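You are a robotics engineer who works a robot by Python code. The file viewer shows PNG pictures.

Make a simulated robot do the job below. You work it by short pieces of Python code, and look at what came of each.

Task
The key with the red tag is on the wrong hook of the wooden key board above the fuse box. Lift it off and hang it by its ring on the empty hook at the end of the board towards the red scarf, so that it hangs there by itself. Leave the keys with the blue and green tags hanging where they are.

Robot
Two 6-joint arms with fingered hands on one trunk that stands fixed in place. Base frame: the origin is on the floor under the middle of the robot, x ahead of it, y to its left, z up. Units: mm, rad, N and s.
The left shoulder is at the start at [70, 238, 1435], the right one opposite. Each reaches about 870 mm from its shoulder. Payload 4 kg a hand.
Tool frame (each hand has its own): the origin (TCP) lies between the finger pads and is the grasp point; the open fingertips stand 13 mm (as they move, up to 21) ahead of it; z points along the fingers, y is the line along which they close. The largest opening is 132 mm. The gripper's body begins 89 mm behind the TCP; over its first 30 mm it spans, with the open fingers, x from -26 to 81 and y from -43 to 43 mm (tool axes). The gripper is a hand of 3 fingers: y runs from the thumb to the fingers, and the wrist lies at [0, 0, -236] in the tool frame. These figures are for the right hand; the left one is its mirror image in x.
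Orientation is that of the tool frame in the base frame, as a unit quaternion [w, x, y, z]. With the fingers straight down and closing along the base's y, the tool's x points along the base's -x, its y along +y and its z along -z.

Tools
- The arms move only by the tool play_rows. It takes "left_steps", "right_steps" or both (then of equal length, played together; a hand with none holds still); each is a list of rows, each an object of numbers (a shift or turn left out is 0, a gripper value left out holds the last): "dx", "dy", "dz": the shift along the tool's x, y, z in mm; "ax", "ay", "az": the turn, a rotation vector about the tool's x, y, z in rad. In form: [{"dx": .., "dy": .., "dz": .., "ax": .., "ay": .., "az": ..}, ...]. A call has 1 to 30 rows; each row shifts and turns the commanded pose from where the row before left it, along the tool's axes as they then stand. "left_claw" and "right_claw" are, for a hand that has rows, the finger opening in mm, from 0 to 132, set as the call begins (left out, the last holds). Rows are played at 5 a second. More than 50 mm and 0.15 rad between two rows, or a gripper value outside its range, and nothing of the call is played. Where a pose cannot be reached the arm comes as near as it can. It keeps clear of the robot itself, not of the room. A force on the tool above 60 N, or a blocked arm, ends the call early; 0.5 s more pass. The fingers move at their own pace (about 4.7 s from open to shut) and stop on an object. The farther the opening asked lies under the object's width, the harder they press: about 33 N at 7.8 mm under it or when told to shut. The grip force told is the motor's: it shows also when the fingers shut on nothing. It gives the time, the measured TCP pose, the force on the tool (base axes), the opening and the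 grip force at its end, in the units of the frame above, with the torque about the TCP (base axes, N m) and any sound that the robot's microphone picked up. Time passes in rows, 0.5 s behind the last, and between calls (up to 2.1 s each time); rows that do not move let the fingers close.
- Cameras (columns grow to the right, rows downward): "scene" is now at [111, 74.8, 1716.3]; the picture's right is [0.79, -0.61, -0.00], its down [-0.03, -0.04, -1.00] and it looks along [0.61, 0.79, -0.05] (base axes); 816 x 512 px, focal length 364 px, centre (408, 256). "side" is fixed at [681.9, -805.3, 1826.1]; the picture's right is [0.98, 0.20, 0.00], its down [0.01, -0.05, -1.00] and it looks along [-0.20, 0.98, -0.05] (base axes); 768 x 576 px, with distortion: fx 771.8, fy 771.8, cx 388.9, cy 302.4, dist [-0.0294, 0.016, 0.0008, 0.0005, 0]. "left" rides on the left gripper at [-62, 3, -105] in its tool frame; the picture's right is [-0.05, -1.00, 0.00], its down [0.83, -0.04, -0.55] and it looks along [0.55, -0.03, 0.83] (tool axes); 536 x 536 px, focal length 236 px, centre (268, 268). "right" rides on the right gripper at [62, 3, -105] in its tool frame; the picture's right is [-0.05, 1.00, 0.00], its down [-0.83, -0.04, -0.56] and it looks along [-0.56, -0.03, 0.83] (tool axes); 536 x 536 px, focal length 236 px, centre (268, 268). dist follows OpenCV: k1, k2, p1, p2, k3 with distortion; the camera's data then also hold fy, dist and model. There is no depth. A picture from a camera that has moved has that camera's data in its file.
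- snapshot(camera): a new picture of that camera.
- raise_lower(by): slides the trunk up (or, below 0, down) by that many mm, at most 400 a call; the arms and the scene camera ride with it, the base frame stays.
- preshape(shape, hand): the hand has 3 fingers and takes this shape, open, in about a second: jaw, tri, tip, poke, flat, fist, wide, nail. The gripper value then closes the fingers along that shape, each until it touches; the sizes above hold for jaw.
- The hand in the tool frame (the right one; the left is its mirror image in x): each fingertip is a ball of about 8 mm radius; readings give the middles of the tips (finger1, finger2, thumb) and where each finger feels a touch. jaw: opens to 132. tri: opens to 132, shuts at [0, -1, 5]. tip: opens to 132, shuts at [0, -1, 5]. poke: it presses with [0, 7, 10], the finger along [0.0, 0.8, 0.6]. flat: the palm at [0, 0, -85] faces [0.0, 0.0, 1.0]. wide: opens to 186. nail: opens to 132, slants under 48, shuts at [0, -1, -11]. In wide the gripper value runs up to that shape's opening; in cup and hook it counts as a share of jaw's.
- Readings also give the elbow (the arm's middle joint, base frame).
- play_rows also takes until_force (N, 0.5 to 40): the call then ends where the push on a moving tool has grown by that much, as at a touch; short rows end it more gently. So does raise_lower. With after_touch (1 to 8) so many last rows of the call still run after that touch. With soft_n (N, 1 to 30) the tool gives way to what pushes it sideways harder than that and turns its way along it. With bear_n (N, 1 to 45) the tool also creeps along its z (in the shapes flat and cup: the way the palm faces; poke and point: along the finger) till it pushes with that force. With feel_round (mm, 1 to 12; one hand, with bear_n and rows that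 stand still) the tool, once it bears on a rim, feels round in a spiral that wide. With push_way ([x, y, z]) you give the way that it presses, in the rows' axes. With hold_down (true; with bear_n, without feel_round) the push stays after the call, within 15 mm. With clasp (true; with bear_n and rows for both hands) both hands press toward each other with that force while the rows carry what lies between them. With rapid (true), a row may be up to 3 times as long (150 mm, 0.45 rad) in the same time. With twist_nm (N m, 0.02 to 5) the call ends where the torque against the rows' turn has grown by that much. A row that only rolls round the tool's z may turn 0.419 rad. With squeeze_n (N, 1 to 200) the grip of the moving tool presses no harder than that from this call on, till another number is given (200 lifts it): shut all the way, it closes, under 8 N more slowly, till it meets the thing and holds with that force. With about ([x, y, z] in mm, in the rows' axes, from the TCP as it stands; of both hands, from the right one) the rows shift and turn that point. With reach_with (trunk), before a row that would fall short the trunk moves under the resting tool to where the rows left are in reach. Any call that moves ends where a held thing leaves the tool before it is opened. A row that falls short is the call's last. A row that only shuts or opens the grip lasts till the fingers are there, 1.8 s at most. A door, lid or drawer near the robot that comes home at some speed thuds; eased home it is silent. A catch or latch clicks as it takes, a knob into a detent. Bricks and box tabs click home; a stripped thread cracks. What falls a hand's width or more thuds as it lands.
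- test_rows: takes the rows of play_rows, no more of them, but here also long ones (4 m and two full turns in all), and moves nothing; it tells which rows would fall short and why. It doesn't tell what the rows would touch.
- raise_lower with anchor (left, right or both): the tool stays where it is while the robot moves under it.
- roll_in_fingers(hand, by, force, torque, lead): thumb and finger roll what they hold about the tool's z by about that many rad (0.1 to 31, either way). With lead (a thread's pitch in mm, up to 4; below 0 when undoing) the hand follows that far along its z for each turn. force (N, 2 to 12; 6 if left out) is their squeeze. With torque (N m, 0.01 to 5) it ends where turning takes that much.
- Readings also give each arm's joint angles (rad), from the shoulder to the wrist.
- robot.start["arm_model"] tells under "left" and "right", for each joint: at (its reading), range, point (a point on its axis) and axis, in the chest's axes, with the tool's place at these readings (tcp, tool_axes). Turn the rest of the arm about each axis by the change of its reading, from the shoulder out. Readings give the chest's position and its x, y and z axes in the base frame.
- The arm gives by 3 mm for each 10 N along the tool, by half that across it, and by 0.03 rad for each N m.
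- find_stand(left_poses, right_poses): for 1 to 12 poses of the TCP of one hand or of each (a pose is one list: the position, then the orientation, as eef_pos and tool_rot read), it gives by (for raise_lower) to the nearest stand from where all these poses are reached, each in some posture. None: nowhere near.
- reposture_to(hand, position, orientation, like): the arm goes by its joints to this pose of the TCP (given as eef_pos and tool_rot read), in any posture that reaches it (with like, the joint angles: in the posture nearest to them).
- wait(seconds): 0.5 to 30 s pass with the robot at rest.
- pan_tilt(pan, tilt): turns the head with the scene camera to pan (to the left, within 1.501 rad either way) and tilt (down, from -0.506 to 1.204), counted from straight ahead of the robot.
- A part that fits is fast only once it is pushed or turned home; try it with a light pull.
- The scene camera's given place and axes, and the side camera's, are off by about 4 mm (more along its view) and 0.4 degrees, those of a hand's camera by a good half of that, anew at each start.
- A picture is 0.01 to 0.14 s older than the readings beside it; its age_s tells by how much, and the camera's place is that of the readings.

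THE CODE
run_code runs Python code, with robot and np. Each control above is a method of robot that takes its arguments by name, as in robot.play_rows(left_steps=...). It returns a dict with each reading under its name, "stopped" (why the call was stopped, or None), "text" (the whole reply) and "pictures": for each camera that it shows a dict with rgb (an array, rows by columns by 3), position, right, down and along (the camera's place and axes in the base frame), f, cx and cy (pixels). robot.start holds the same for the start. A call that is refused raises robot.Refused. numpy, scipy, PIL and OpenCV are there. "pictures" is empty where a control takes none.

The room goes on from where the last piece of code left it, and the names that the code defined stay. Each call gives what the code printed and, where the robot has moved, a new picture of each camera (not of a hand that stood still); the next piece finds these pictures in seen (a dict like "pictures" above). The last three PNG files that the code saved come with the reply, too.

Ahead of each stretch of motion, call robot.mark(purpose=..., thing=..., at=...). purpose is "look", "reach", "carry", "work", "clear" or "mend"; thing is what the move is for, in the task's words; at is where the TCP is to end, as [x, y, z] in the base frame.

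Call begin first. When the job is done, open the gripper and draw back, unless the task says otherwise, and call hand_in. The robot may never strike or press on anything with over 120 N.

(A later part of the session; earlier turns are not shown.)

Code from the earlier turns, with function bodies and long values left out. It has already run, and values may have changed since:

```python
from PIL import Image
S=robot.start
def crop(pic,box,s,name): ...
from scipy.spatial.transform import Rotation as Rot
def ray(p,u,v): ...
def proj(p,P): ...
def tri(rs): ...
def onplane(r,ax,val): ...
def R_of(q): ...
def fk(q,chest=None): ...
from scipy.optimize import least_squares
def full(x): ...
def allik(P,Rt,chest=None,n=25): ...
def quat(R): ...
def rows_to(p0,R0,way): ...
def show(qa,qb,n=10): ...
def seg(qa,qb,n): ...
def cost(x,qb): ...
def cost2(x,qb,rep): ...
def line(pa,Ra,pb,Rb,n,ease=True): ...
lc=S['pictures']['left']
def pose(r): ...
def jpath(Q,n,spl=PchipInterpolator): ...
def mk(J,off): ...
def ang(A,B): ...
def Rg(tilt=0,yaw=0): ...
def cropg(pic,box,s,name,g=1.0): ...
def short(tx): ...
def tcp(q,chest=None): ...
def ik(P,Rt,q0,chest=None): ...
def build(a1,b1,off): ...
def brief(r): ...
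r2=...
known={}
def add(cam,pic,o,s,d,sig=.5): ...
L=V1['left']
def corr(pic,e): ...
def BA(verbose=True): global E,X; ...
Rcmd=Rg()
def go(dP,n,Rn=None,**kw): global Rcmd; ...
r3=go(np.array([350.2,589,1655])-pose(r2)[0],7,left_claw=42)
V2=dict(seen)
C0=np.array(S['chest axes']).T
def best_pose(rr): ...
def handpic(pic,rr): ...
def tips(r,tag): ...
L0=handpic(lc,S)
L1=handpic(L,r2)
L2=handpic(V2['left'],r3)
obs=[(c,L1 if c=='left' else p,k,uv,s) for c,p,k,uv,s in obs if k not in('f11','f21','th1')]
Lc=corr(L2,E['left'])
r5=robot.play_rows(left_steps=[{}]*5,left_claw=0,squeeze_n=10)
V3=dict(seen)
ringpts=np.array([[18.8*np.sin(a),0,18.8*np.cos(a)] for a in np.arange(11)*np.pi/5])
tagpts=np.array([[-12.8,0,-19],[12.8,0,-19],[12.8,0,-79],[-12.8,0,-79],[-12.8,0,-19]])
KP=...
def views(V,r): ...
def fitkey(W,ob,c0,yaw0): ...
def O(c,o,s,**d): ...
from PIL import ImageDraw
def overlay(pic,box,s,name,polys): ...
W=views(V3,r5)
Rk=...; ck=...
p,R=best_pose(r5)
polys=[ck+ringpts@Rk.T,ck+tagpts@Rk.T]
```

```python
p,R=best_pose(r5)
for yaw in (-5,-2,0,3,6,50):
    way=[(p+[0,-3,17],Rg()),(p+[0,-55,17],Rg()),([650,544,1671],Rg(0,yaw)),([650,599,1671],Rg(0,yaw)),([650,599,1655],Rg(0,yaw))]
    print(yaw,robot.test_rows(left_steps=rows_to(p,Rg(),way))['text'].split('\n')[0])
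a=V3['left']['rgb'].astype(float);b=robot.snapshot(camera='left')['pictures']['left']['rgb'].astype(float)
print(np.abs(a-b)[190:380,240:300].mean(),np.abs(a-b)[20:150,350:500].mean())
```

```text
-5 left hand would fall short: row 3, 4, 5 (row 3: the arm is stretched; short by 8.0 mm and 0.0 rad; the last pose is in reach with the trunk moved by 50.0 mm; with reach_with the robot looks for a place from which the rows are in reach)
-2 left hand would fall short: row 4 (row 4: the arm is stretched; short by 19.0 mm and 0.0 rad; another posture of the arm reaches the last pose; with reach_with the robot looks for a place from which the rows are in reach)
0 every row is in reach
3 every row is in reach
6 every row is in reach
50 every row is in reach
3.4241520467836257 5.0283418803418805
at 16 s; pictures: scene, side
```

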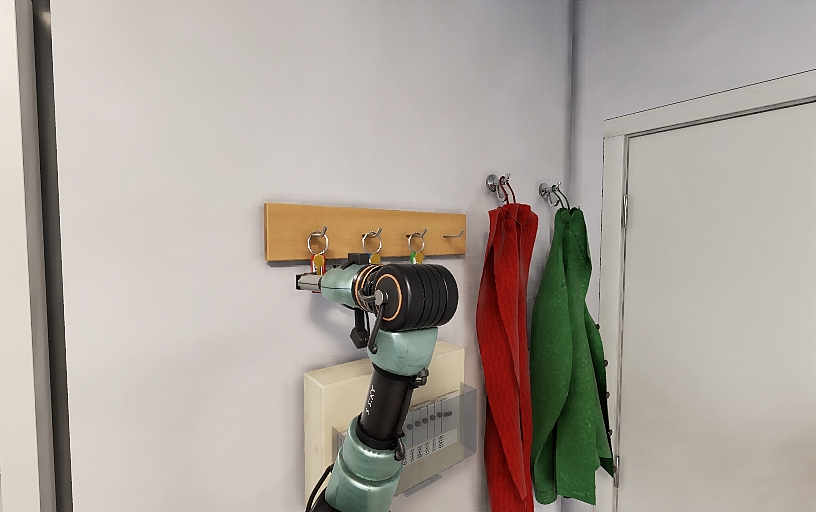

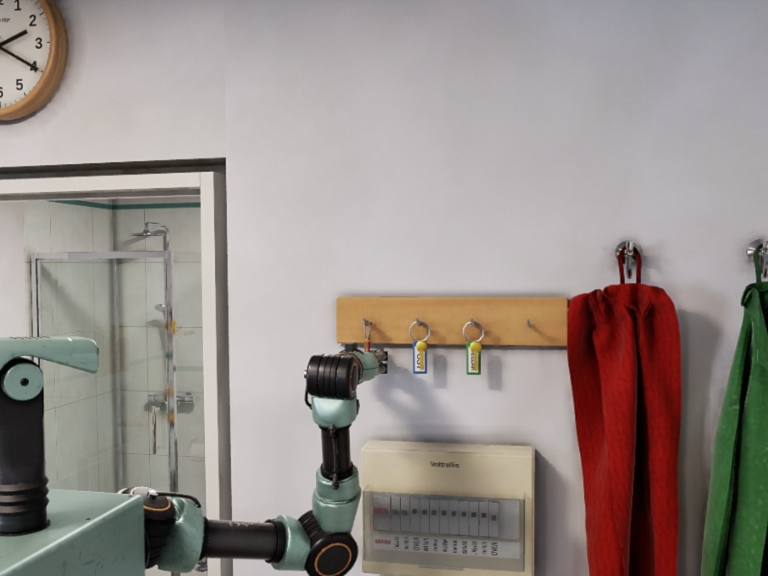

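```python
def path(D,**kw):
    rows=rows_to(np.zeros(3),Rcmd,[(np.array(d,float),Rcmd) for d in D])
    t=robot.test_rows(left_steps=rows)['text'];assert t.startswith('every'),t
    r=robot.play_rows(left_steps=rows,**kw);brief(r);print('touch',r.get('left_touch'),[l for l in r['text'].split('\n') if 'sound' in l or 'heard' in l]);return r
robot.mark(purpose="carry",thing="key with the red tag",at=[350,541,1675])
r6=path([(0.2,0,5),(.4,-2,10),(.6,-8,14.5),(.6,-17,17.5),(.6,-28,20),(.6,-40,21),(.6,-51,21),(.6,-58,21)],until_force=4)
```

```text
stopped None
t 19.7
left_eef_pos [351.0, 542.3, 1675.1]
left_tool_rot [0.501, -0.5, -0.499, -0.5]
left_contact_force [-0.5, -1.0, -1.0]
left_wrist_torque [0.02, 0.04, 0.0]
left_gripper_width 7.0
left_grip_force 10.1
left_fingertips [[-12.3, 8.3, 4.2], [11.2, 9.0, 3.7], [-0.1, -10.0, 3.2]]
left_joint angles [1.227, 0.361, 0.0, 2.089, -1.253, -1.745, -1.714]
left_elbow [359.7, 349.7, 1364.2]
chest position [4.7, 0.6, 1435.5]
touch [[-11.2, 0.9, 2.0], [11.4, 2.7, 2.1], [0.2, -4.7, 2.6]] []
at 20 s; pictures: scene, left, side
```

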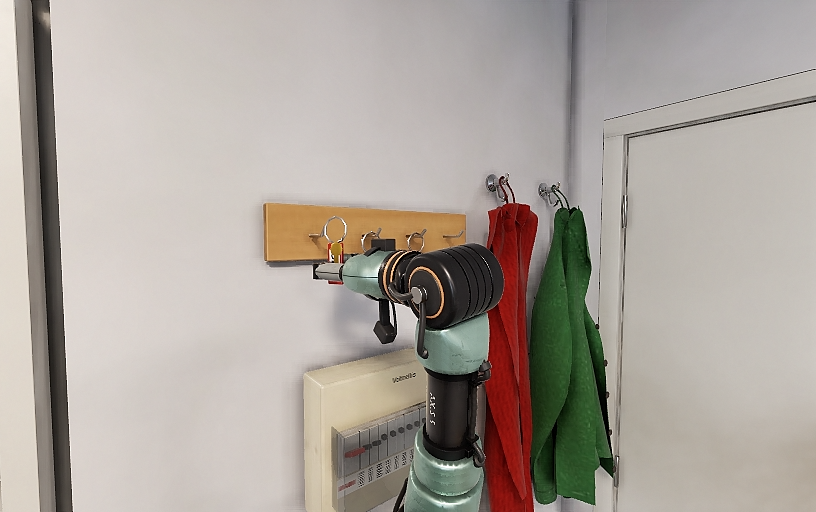

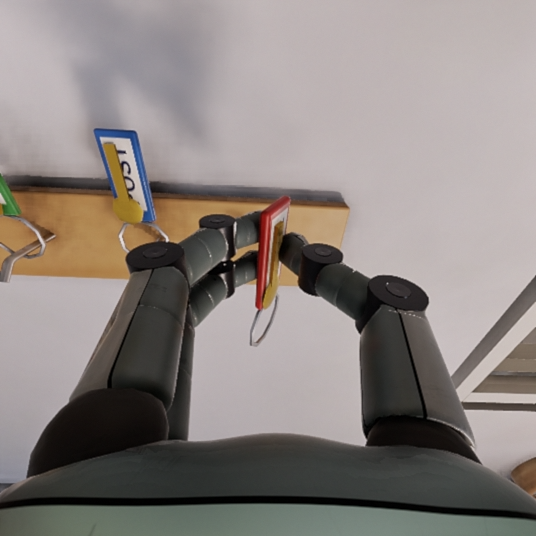

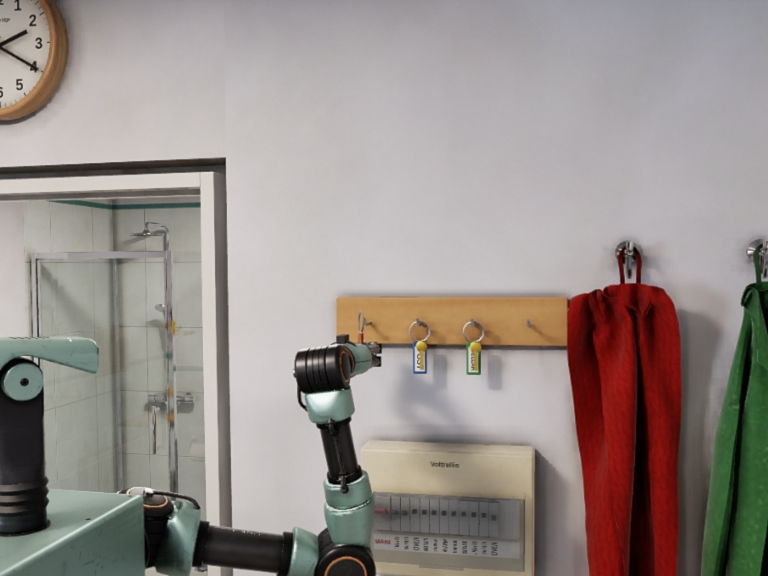

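```python
ring_t=np.array([54.2,-0.2,5.7])
p,R=best_pose(r6)
Rn=Rg(6,0)
Pt=np.array([649.8,550,1729])-Rn@ring_t
way=line(p,Rcmd,Pt,Rn,16)
way=[(P+[0,-12*np.sin(np.pi*(P[0]-p[0])/(Pt[0]-p[0])),0],Rr) for P,Rr in way]
rows=rows_to(p,Rcmd,way)
t=robot.test_rows(left_steps=rows_to(p,Rcmd,way+[(Pt+[4,56,0],Rn)]))['text'];print(Pt,t)
assert t.startswith('every')
robot.mark(purpose="carry",thing="key with the red tag",at=[650,604,1656])
r7=robot.play_rows(left_steps=rows);Rcmd=Rn;brief(r7)
```

```text
[ 650.   550.  1674.5] every row is in reach
left fingertips at the last pose, as now bent (base frame): [[662.0, 611.0, 1663.0], [663.0, 608.0, 1686.0], [643.0, 608.0, 1674.0]]
stopped None
t 24.1
left_eef_pos [649.9, 549.3, 1675.5]
left_tool_rot [-0.524, 0.475, 0.473, 0.526]
left_contact_force [-0.5, 0.0, 0.0]
left_wrist_torque [0.04, 0.01, 0.04]
left_gripper_width 6.3
left_grip_force 10.0
left_fingertips [[-11.2, 7.0, 4.8], [11.2, 9.0, 3.7], [-0.1, -10.0, 3.2]]
left_joint angles [1.581, 0.131, 0.0, 0.705, -1.562, -1.4, -0.707]
left_elbow [386.6, 278.6, 1467.7]
chest position [5.0, 0.6, 1436.0]
at 24 s; pictures: scene, left, side
```

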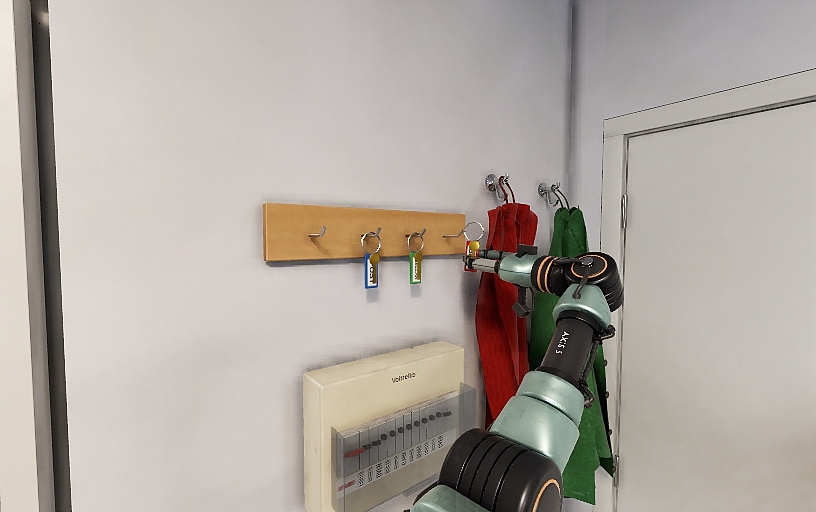

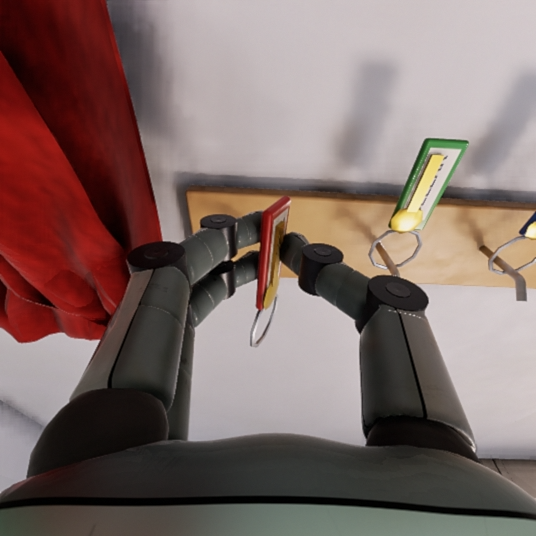

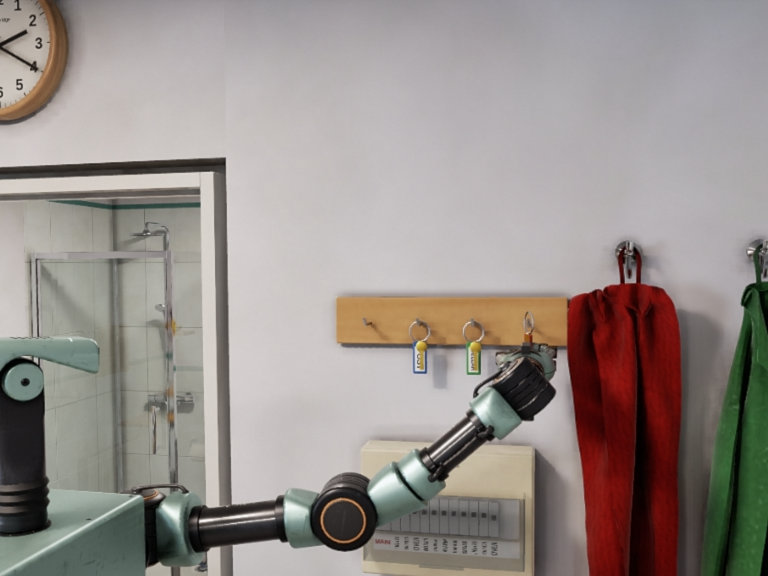

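```python
V4=dict(seen);W=views(V4,r7)
p5,R5=best_pose(r5);Rk_t=R5.T@Rk
p,R=best_pose(r7);c=p+R@ring_t;Rk4=R@Rk_t;print(p,c)
hook=lambda x:np.array([[x,633.5,1719.4],[x,589.5,1719.4],[x,577.7,1731.2]])
board=np.array([X[k] for k in('BL','BR','TR','TL','BL')])
polys=[c+ringpts@Rk4.T,hook(650),hook(550),hook(450),X['ring3']+ringpts,board]
overlay(W['left'],(175,125,536,360),4,'a.png',polys)
crop(W['side'],(505,300,555,355),18,'b.png')
crop(W['scene'],(435,210,500,275),14,'c.png')
print((proj(W['side'],c)-[505,300])*18,(proj(W['side'],X['tip4'])-[505,300])*18,(np.array([528.5,320])-[505,300])*18)
print((proj(W['scene'],c)-[435,210])*14,(proj(W['scene'],X['tip4'])-[435,210])*14)
```

```text
[ 650.03  549.4  1675.31] [ 649.84  549.55 1729.81]
[418.23 397.17] [423.27 363.36] [423. 360.]
[533.06 292.02] [382.63 285.68]
at 24 s; pictures: a.png, b.png, c.png
```

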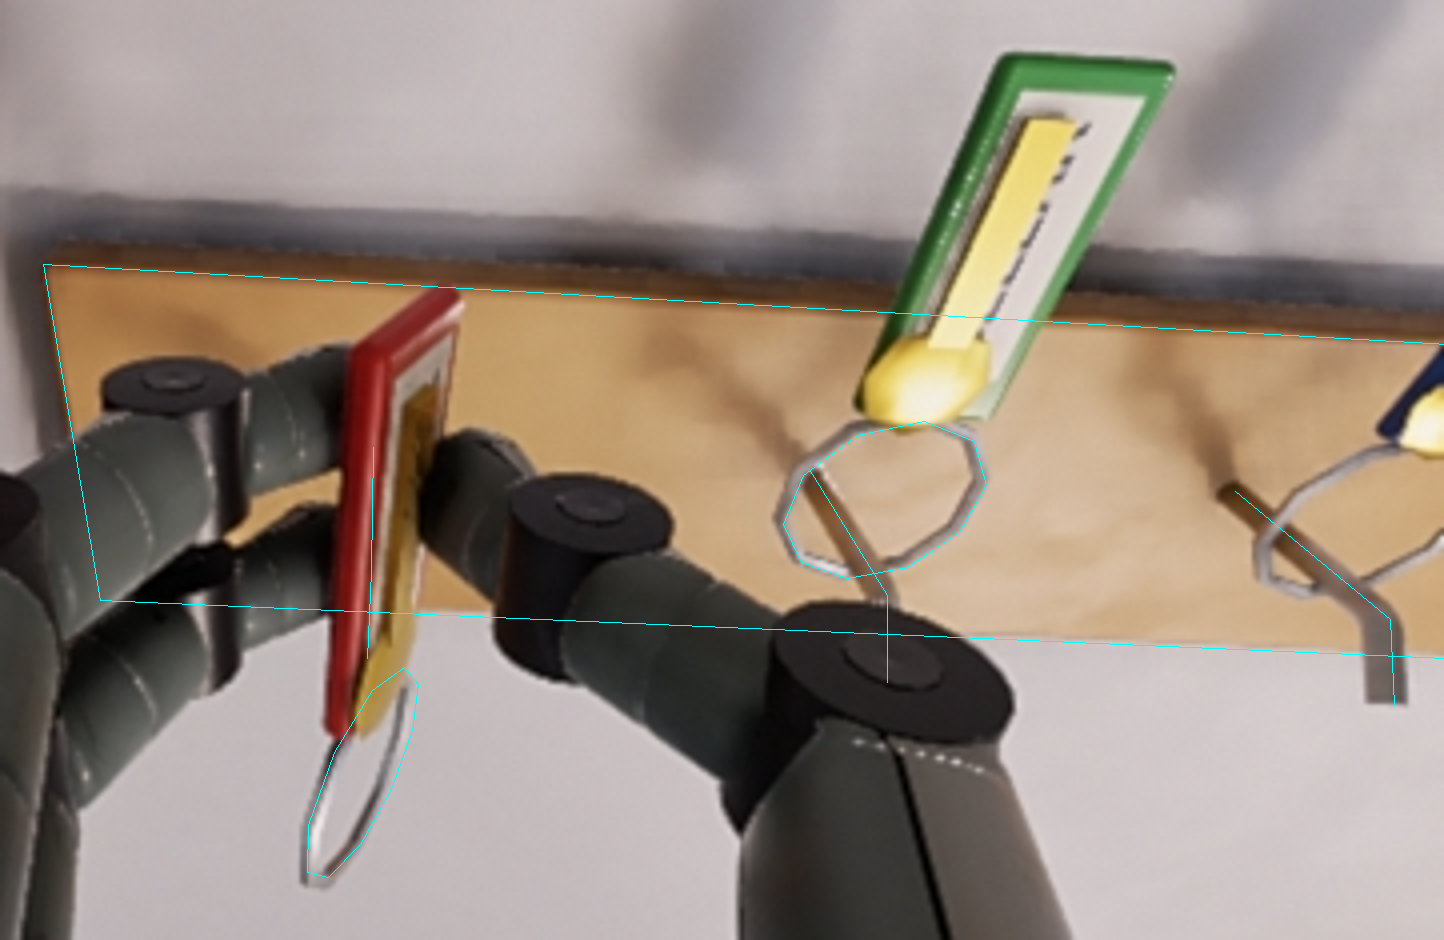

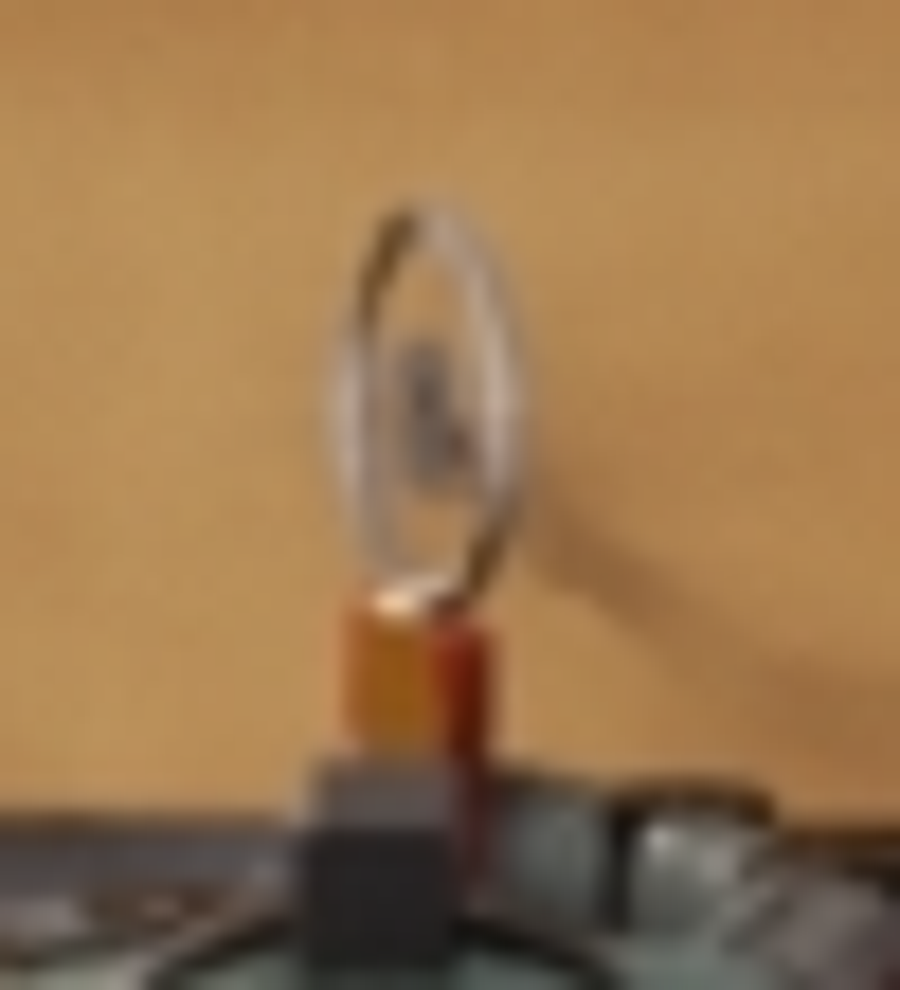

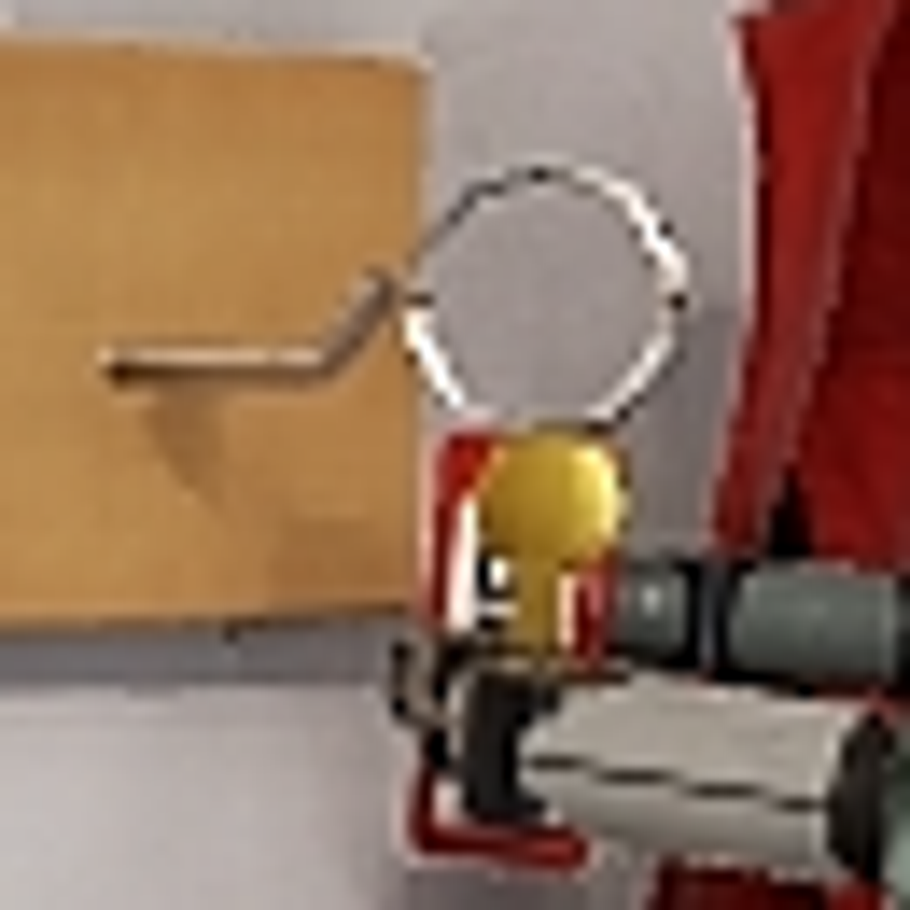

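```python
a=Image.fromarray(V3['left']['rgb']).crop((240,190,300,355)).resize((420,1155),Image.BICUBIC)
b=Image.fromarray(V4['left']['rgb']).crop((240,190,300,355)).resize((420,1155),Image.BICUBIC)
im=Image.new('RGB',(840,1155));im.paste(b,(0,0));im.paste(a,(420,0));im.save('a.png')
for tilt,yaw in ((6,-2),(6,-3),(9,-3),(9,-4),(12,-4)):
    Rn=Rg(tilt,yaw)
    way=[(np.array(cc)-Rn@ring_t,Rn) for cc in [(649.3,558,1729.5),(649.3,578,1728.5),(649.3,595,1723),(649.3,608,1712)]]
    print(tilt,yaw,short(robot.test_rows(left_steps=rows_to(p,Rcmd,way))['text']),[round(ik(P,Rr,r7['left_joint angles'])[0][3],2) for P,Rr in way])
```

```text
6 -2 every row is in reach [np.float64(0.56), np.float64(0.51), np.float64(0.48), np.float64(0.5)]
6 -3 every row is in reach [np.float64(0.48), np.float64(0.42), np.float64(0.39), np.float64(0.42)]
9 -3 every row is in reach [np.float64(0.55), np.float64(0.5), np.float64(0.47), np.float64(0.49)]
9 -4 every row is in reach [np.float64(0.48), np.float64(0.41), np.float64(0.37), np.float64(0.39)]
12 -4 every row is in reach [np.float64(0.55), np.float64(0.49), np.float64(0.45), np.float64(0.46)]
at 24 s; pictures: scene, side, a.png
```

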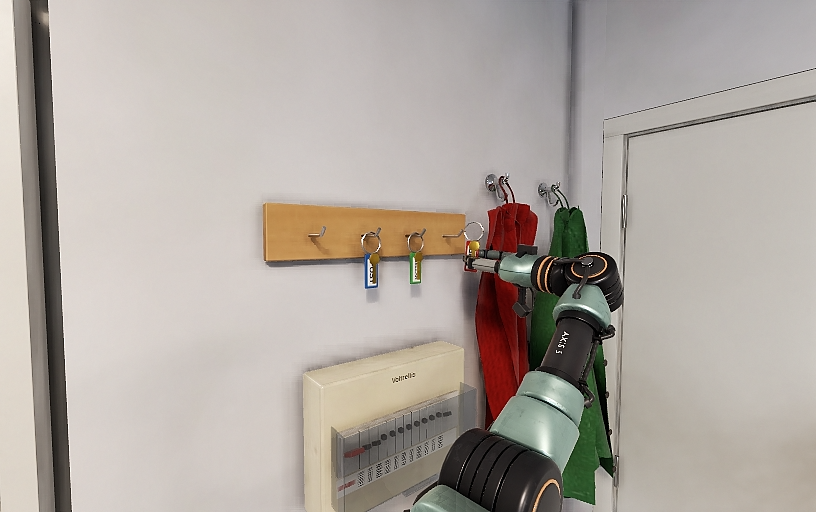

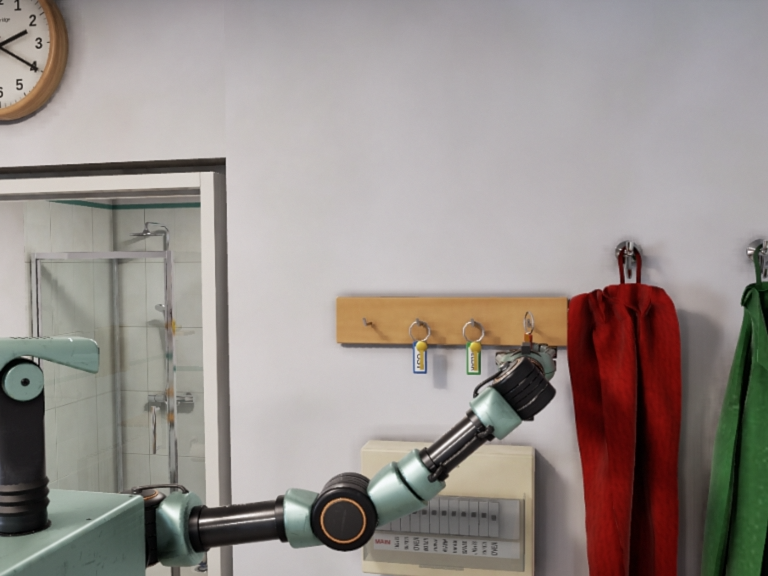

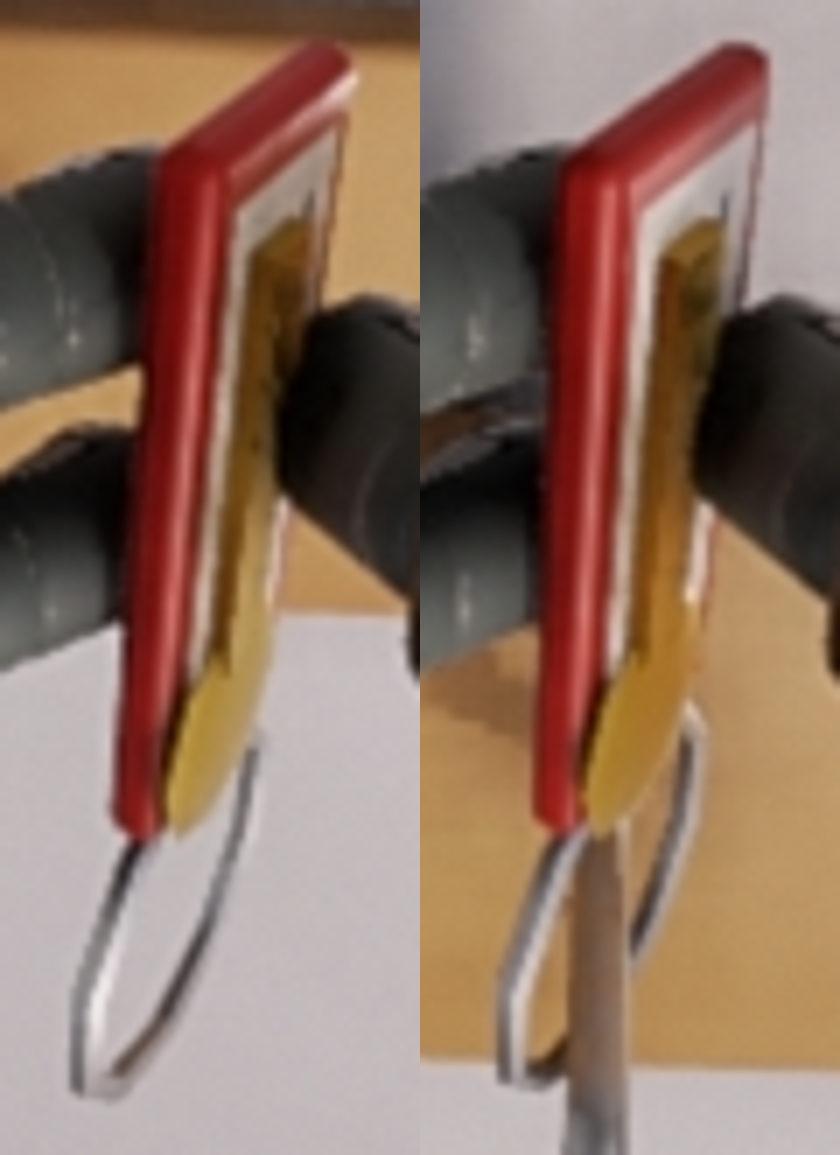

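```python
p,R=best_pose(r7)
c0=p+Rcmd@ring_t;xr=c0[0]-0.7
Cs=[(c0[0]-.3,553,1729.7),(xr,559,1729.5),(xr,567,1729),(xr,576,1728),(xr,585,1726),(xr,593,1723.5),(xr,600,1720),(xr,605,1716),(xr,607.5,1712.5),(xr,608,1710.5)]
Rs=[Rg(6.3,-0.7),Rg(6.8,-1.6)]+[Rg(7,-2)]*8
way=[(np.array(cc)-Rr@ring_t,Rr) for cc,Rr in zip(Cs,Rs)]
rows=rows_to(p,Rcmd,way)
t=robot.test_rows(left_steps=rows)['text'];assert t.startswith('every'),t
robot.mark(purpose="carry",thing="key with the red tag",at=[float(round(x)) for x in way[-1][0]])
r8=robot.play_rows(left_steps=rows,until_force=3);Rcmd=Rs[-1];brief(r8);print(way[-1][0])
V5={k:robot.snapshot(camera=k)['pictures'][k] for k in('left','scene','side')}
crop(V5['left'],(200,185,340,385),5,'a.png')
crop(V5['side'],(505,300,555,355),14,'b.png')
crop(V5['scene'],(425,215,490,280),12,'c.png')
```

```text
stopped None
t 27.7
left_eef_pos [649.5, 608.9, 1654.0]
left_tool_rot [0.538, -0.462, -0.477, -0.52]
left_contact_force [0.0, 0.1, -0.5]
left_wrist_torque [-0.05, -0.03, 0.0]
left_gripper_width 6.3
left_grip_force 10.4
left_fingertips [[-11.2, 7.0, 4.8], [11.2, 9.0, 3.7], [-0.1, -10.0, 3.2]]
left_joint angles [1.604, 0.227, 0.0, 0.571, -1.567, -1.34, -0.588]
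left_elbow [378.4, 311.9, 1474.9]
chest position [5.0, 0.8, 1436.0]
[ 649.29  608.95 1656.01]
at 28 s; pictures: scene, left, side, a.png, b.png, c.png
```

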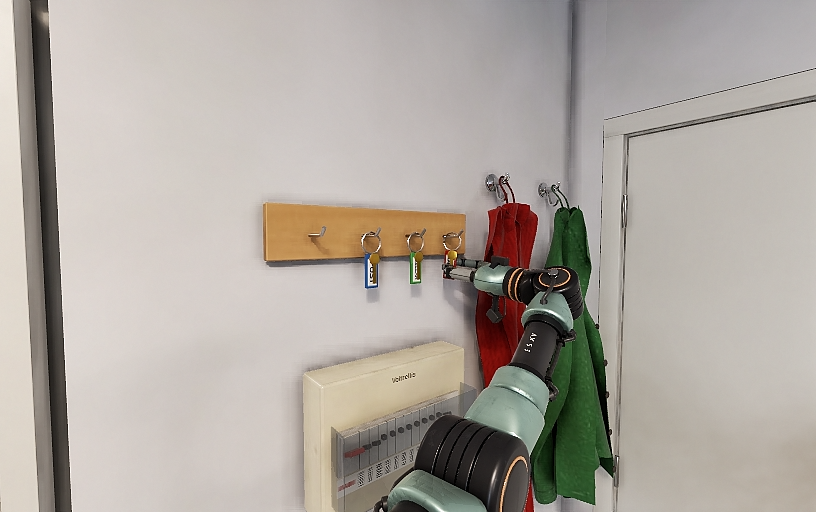

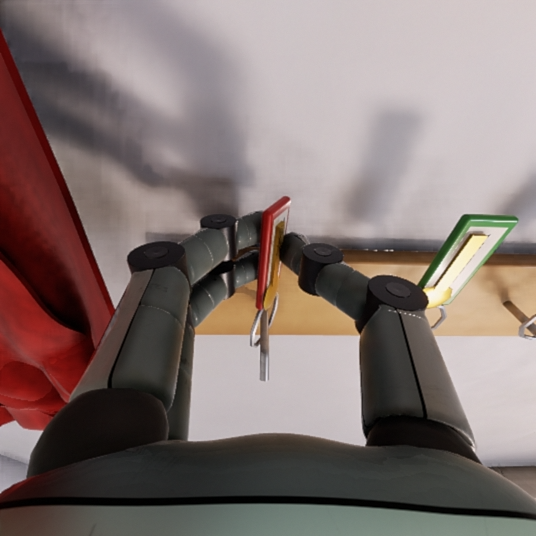

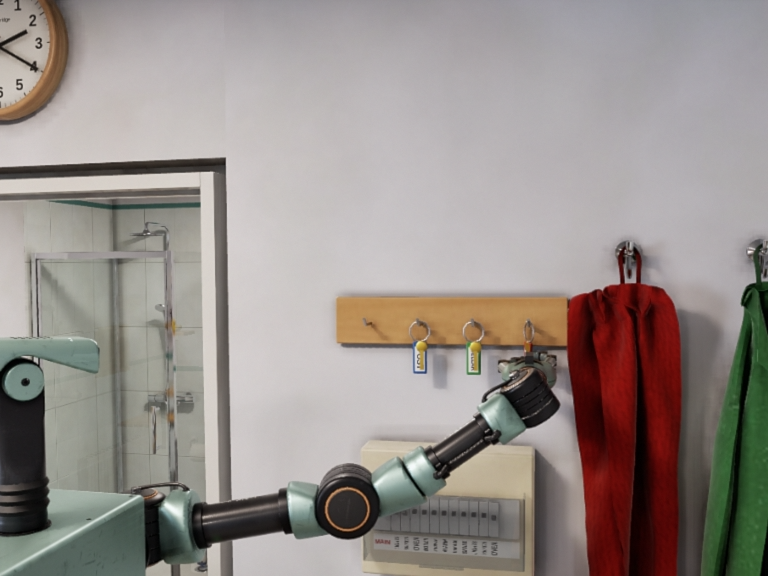

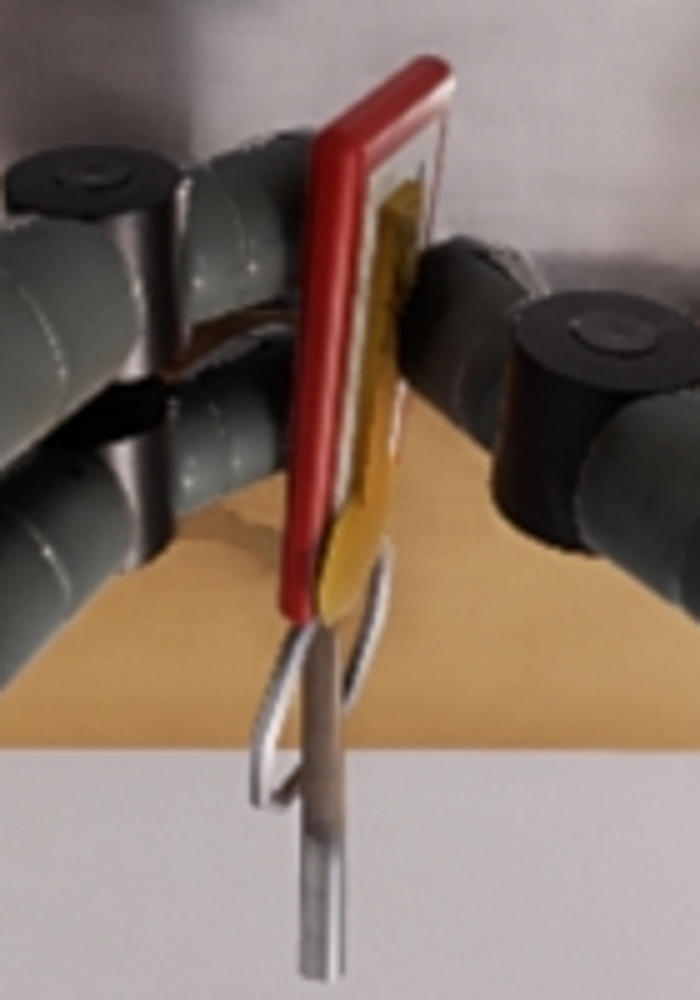

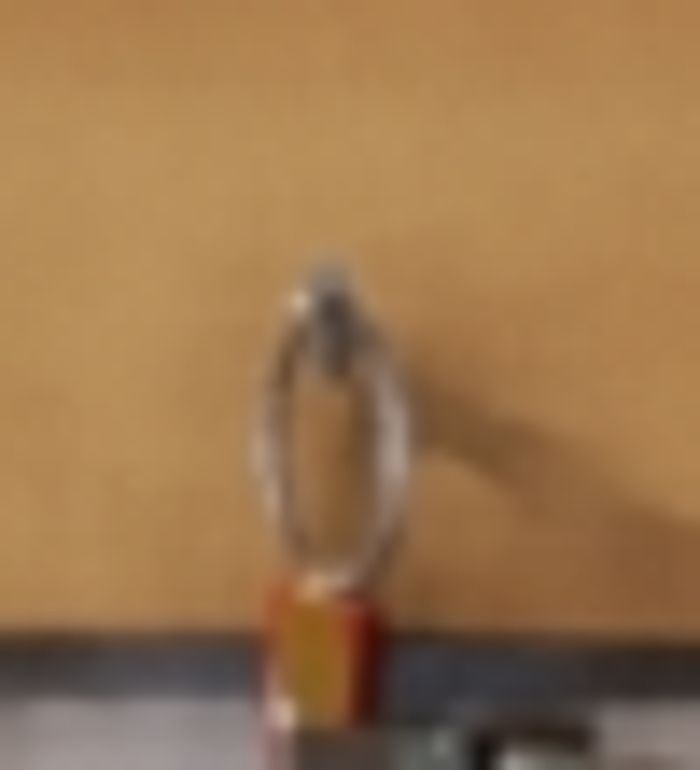

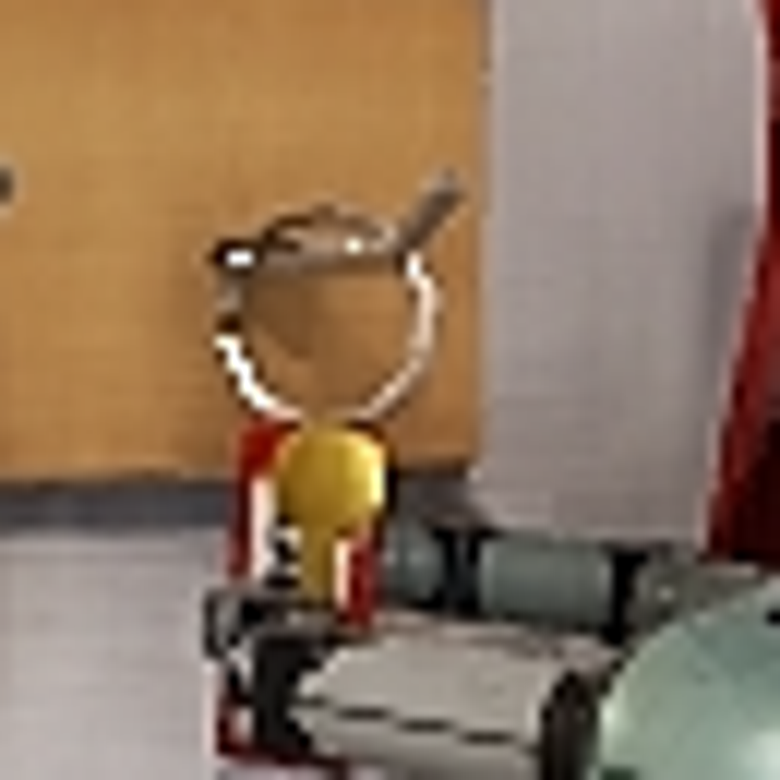

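```python
p,R=best_pose(r8)
robot.mark(purpose="clear",thing="key with the red tag",at=[645,500,1642])
D=[(0,0,0)]*3+[(0,-4,-.5),(0,-12,-1.5),(0,-24,-3),(0,-40,-5),(-1,-60,-7),(-2,-80,-9.5),(-3.5,-97,-11.5),(-4.5,-108,-13)]
r9=path(D,left_claw=36)
V6={k:robot.snapshot(camera=k)['pictures'][k] for k in('left','scene','side')}
crop(V6['left'],(200,125,340,300),5,'a.png')
crop(V6['side'],(330,285,600,395),4,'b.png')
crop(V6['scene'],(355,205,490,300),8,'c.png')
```

```text
stopped None
t 31.2
left_eef_pos [642.4, 499.4, 1641.3]
left_tool_rot [0.538, -0.462, -0.477, -0.52]
left_contact_force [0.5, 0.0, -0.8]
left_wrist_torque [0.0, -0.03, 0.02]
left_gripper_width 37.1
left_grip_force 0.1
left_fingertips [[-11.8, 25.9, 5.1], [11.6, 25.1, 5.2], [0.3, -27.5, 3.7]]
left_joint angles [1.447, 0.051, 0.0, 0.866, -1.644, -1.484, -0.733]
left_elbow [390.2, 253.3, 1423.0]
chest position [5.0, 0.1, 1436.0]
touch None []
at 31 s; pictures: scene, left, side, a.png, b.png, c.png
```

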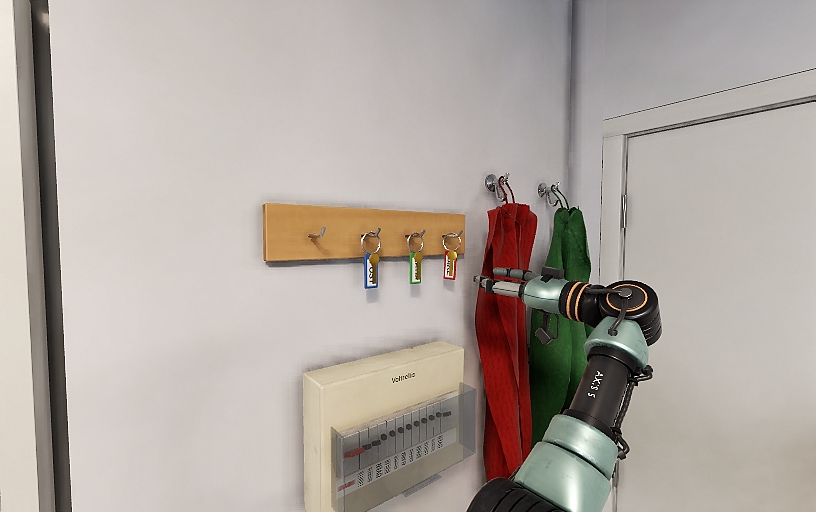

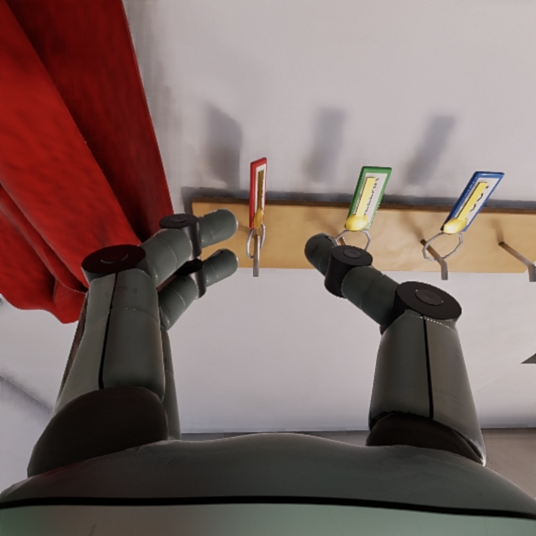

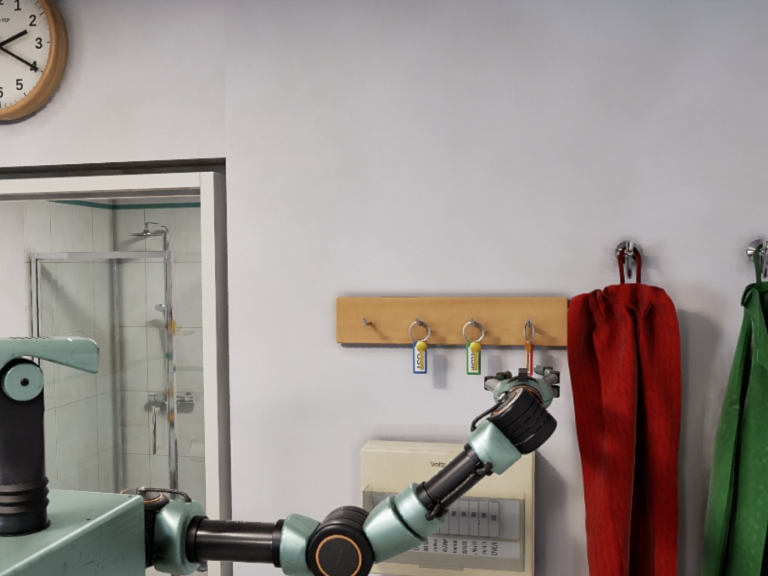

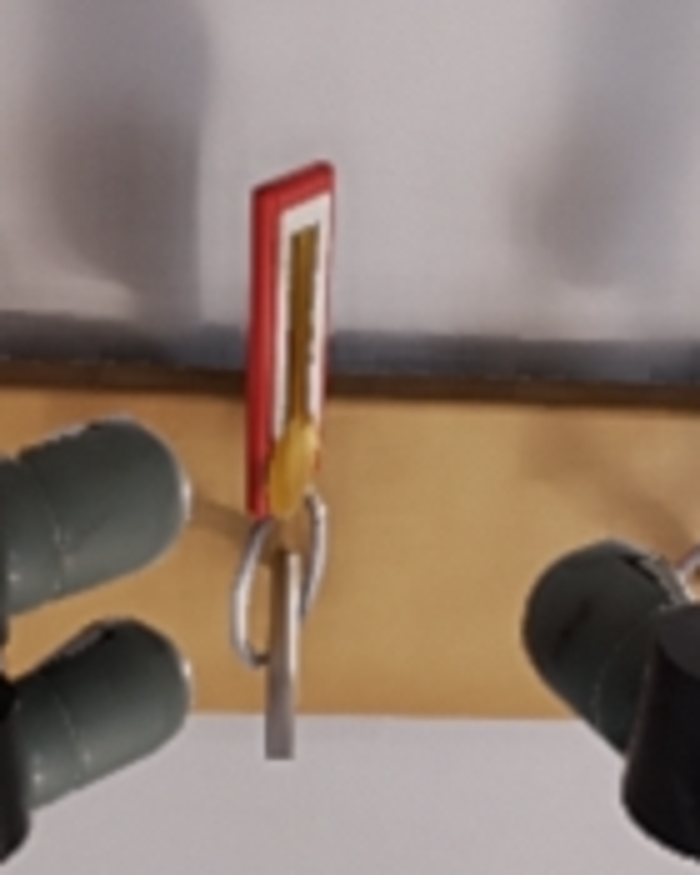

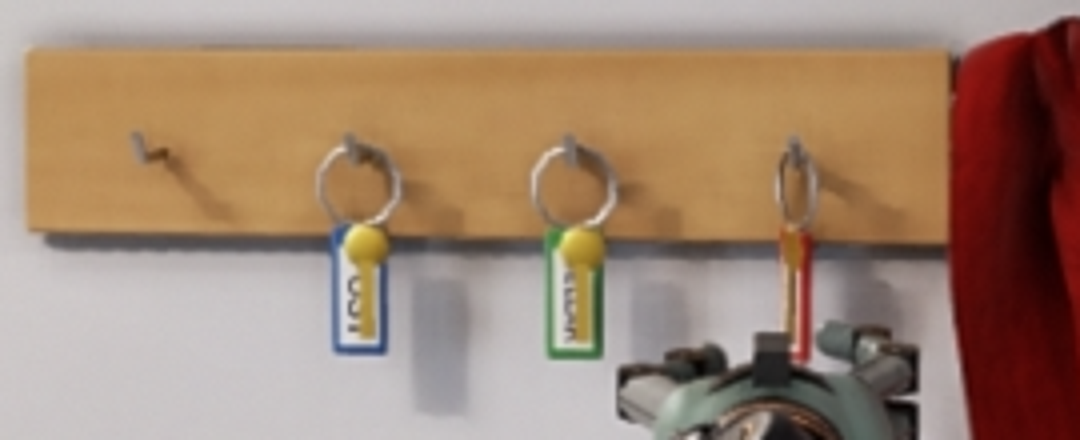

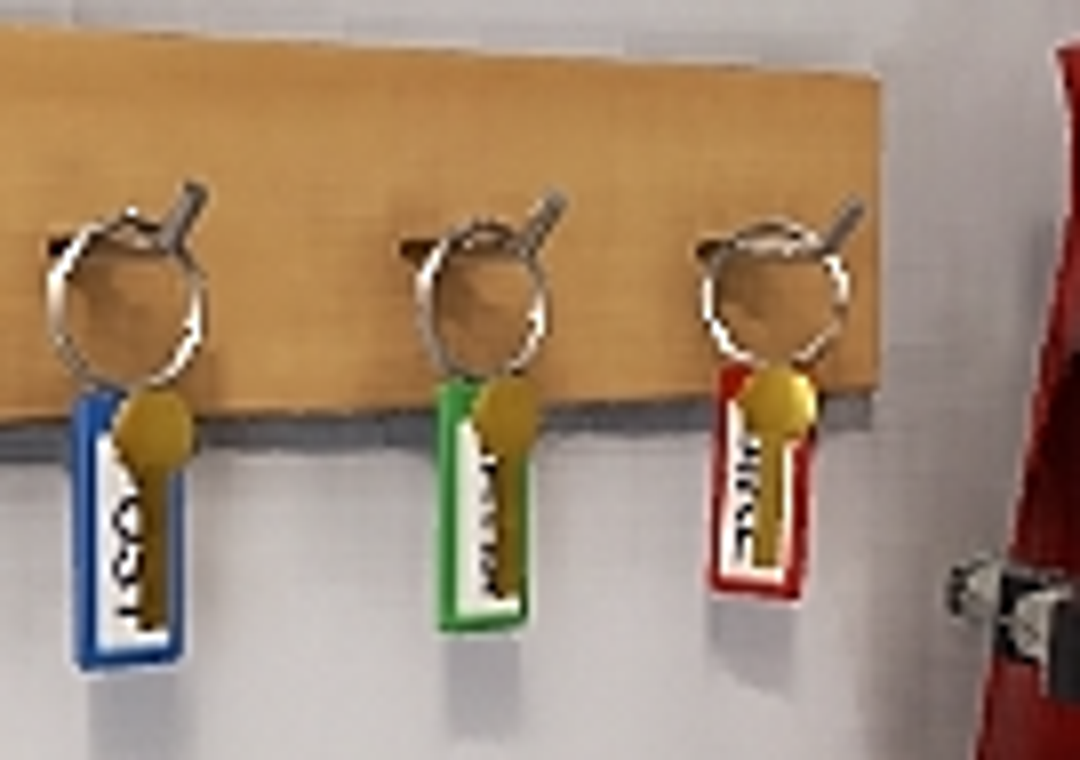

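```python
r10=robot.wait(seconds=2)
print([l for l in r10['text'].split('\n') if not l.startswith(('left_','right_'))])
V7={k:robot.snapshot(camera=k)['pictures'][k] for k in('left','scene','side')}
crop(V7['left'],(200,125,340,300),5,'a.png')
crop(V7['scene'],(355,205,490,300),8,'c.png')
```

```text
['t: 33.2', 'trunk travel left (down, up): [-881.0, 59.0]', 'chest position: [5.0, 0.3, 1436.0]', 'chest axes: [[1.0, 0.0, -0.0039], [0.0, 1.0, -0.0002], [0.0039, 0.0002, 1.0]]', 'head pan, tilt: [0.913, 0.049]']
at 33 s; pictures: scene, side, a.png, c.png
```

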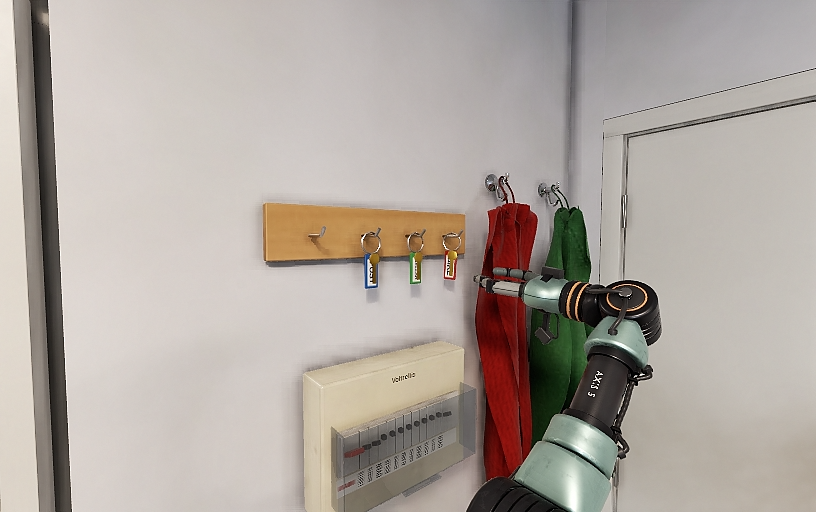

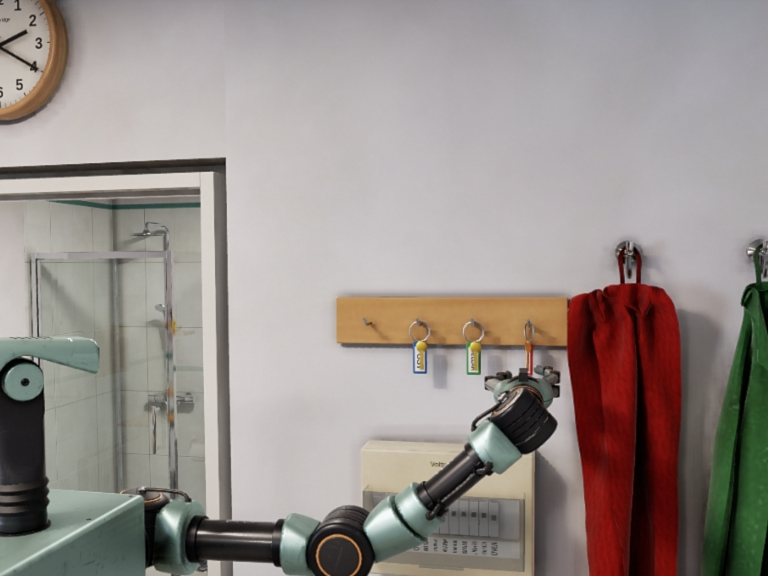

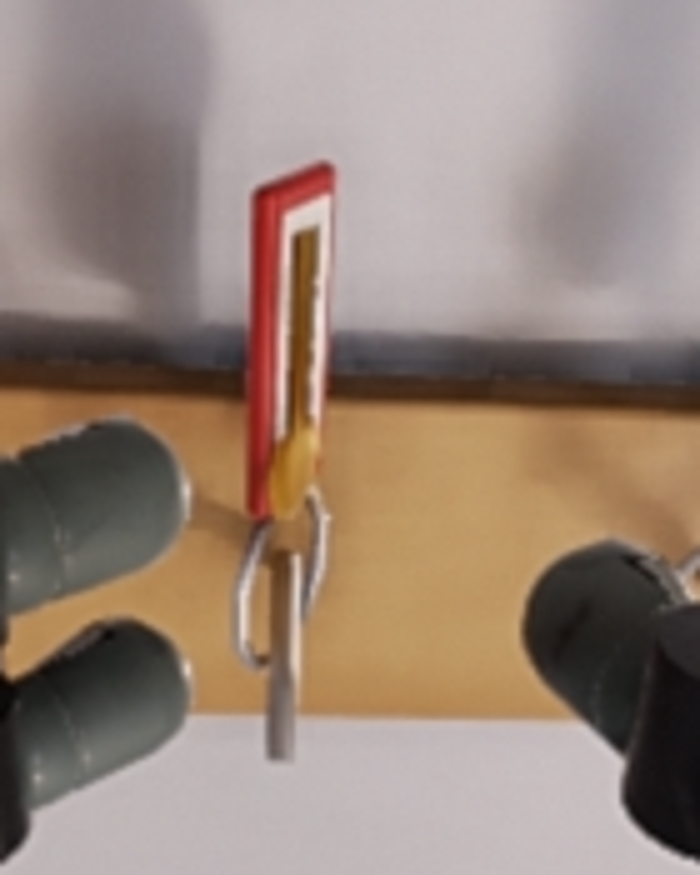

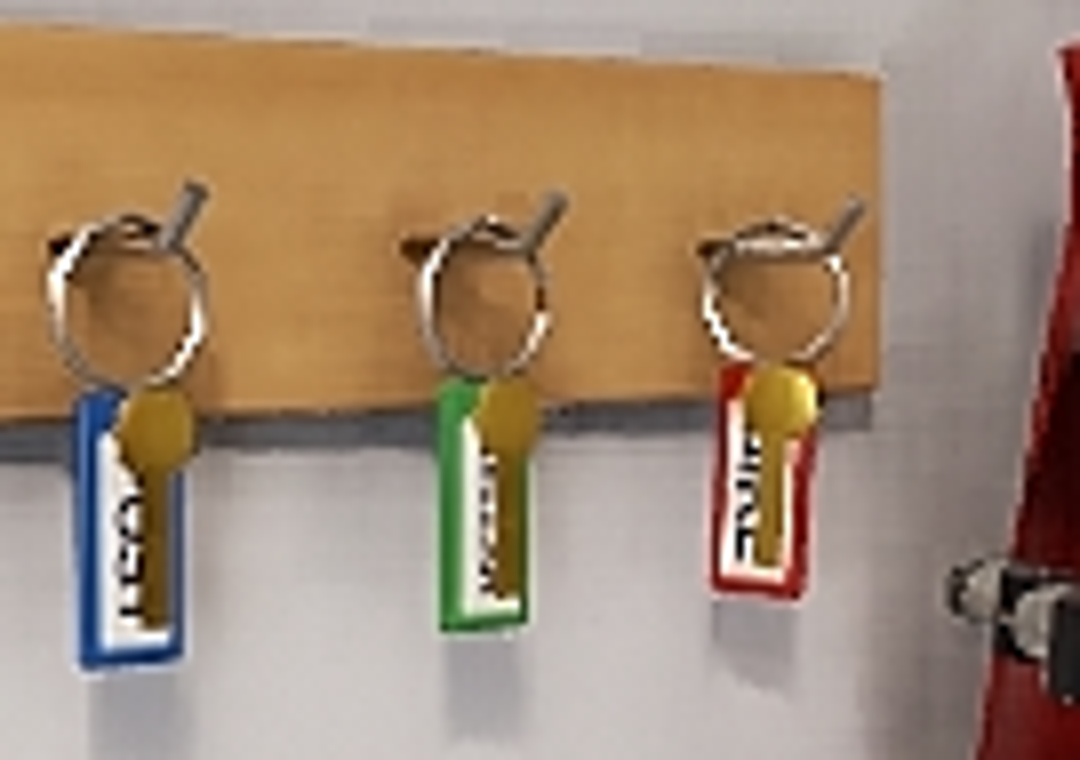

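Request:
hand_in()

```text
Handed in.
```

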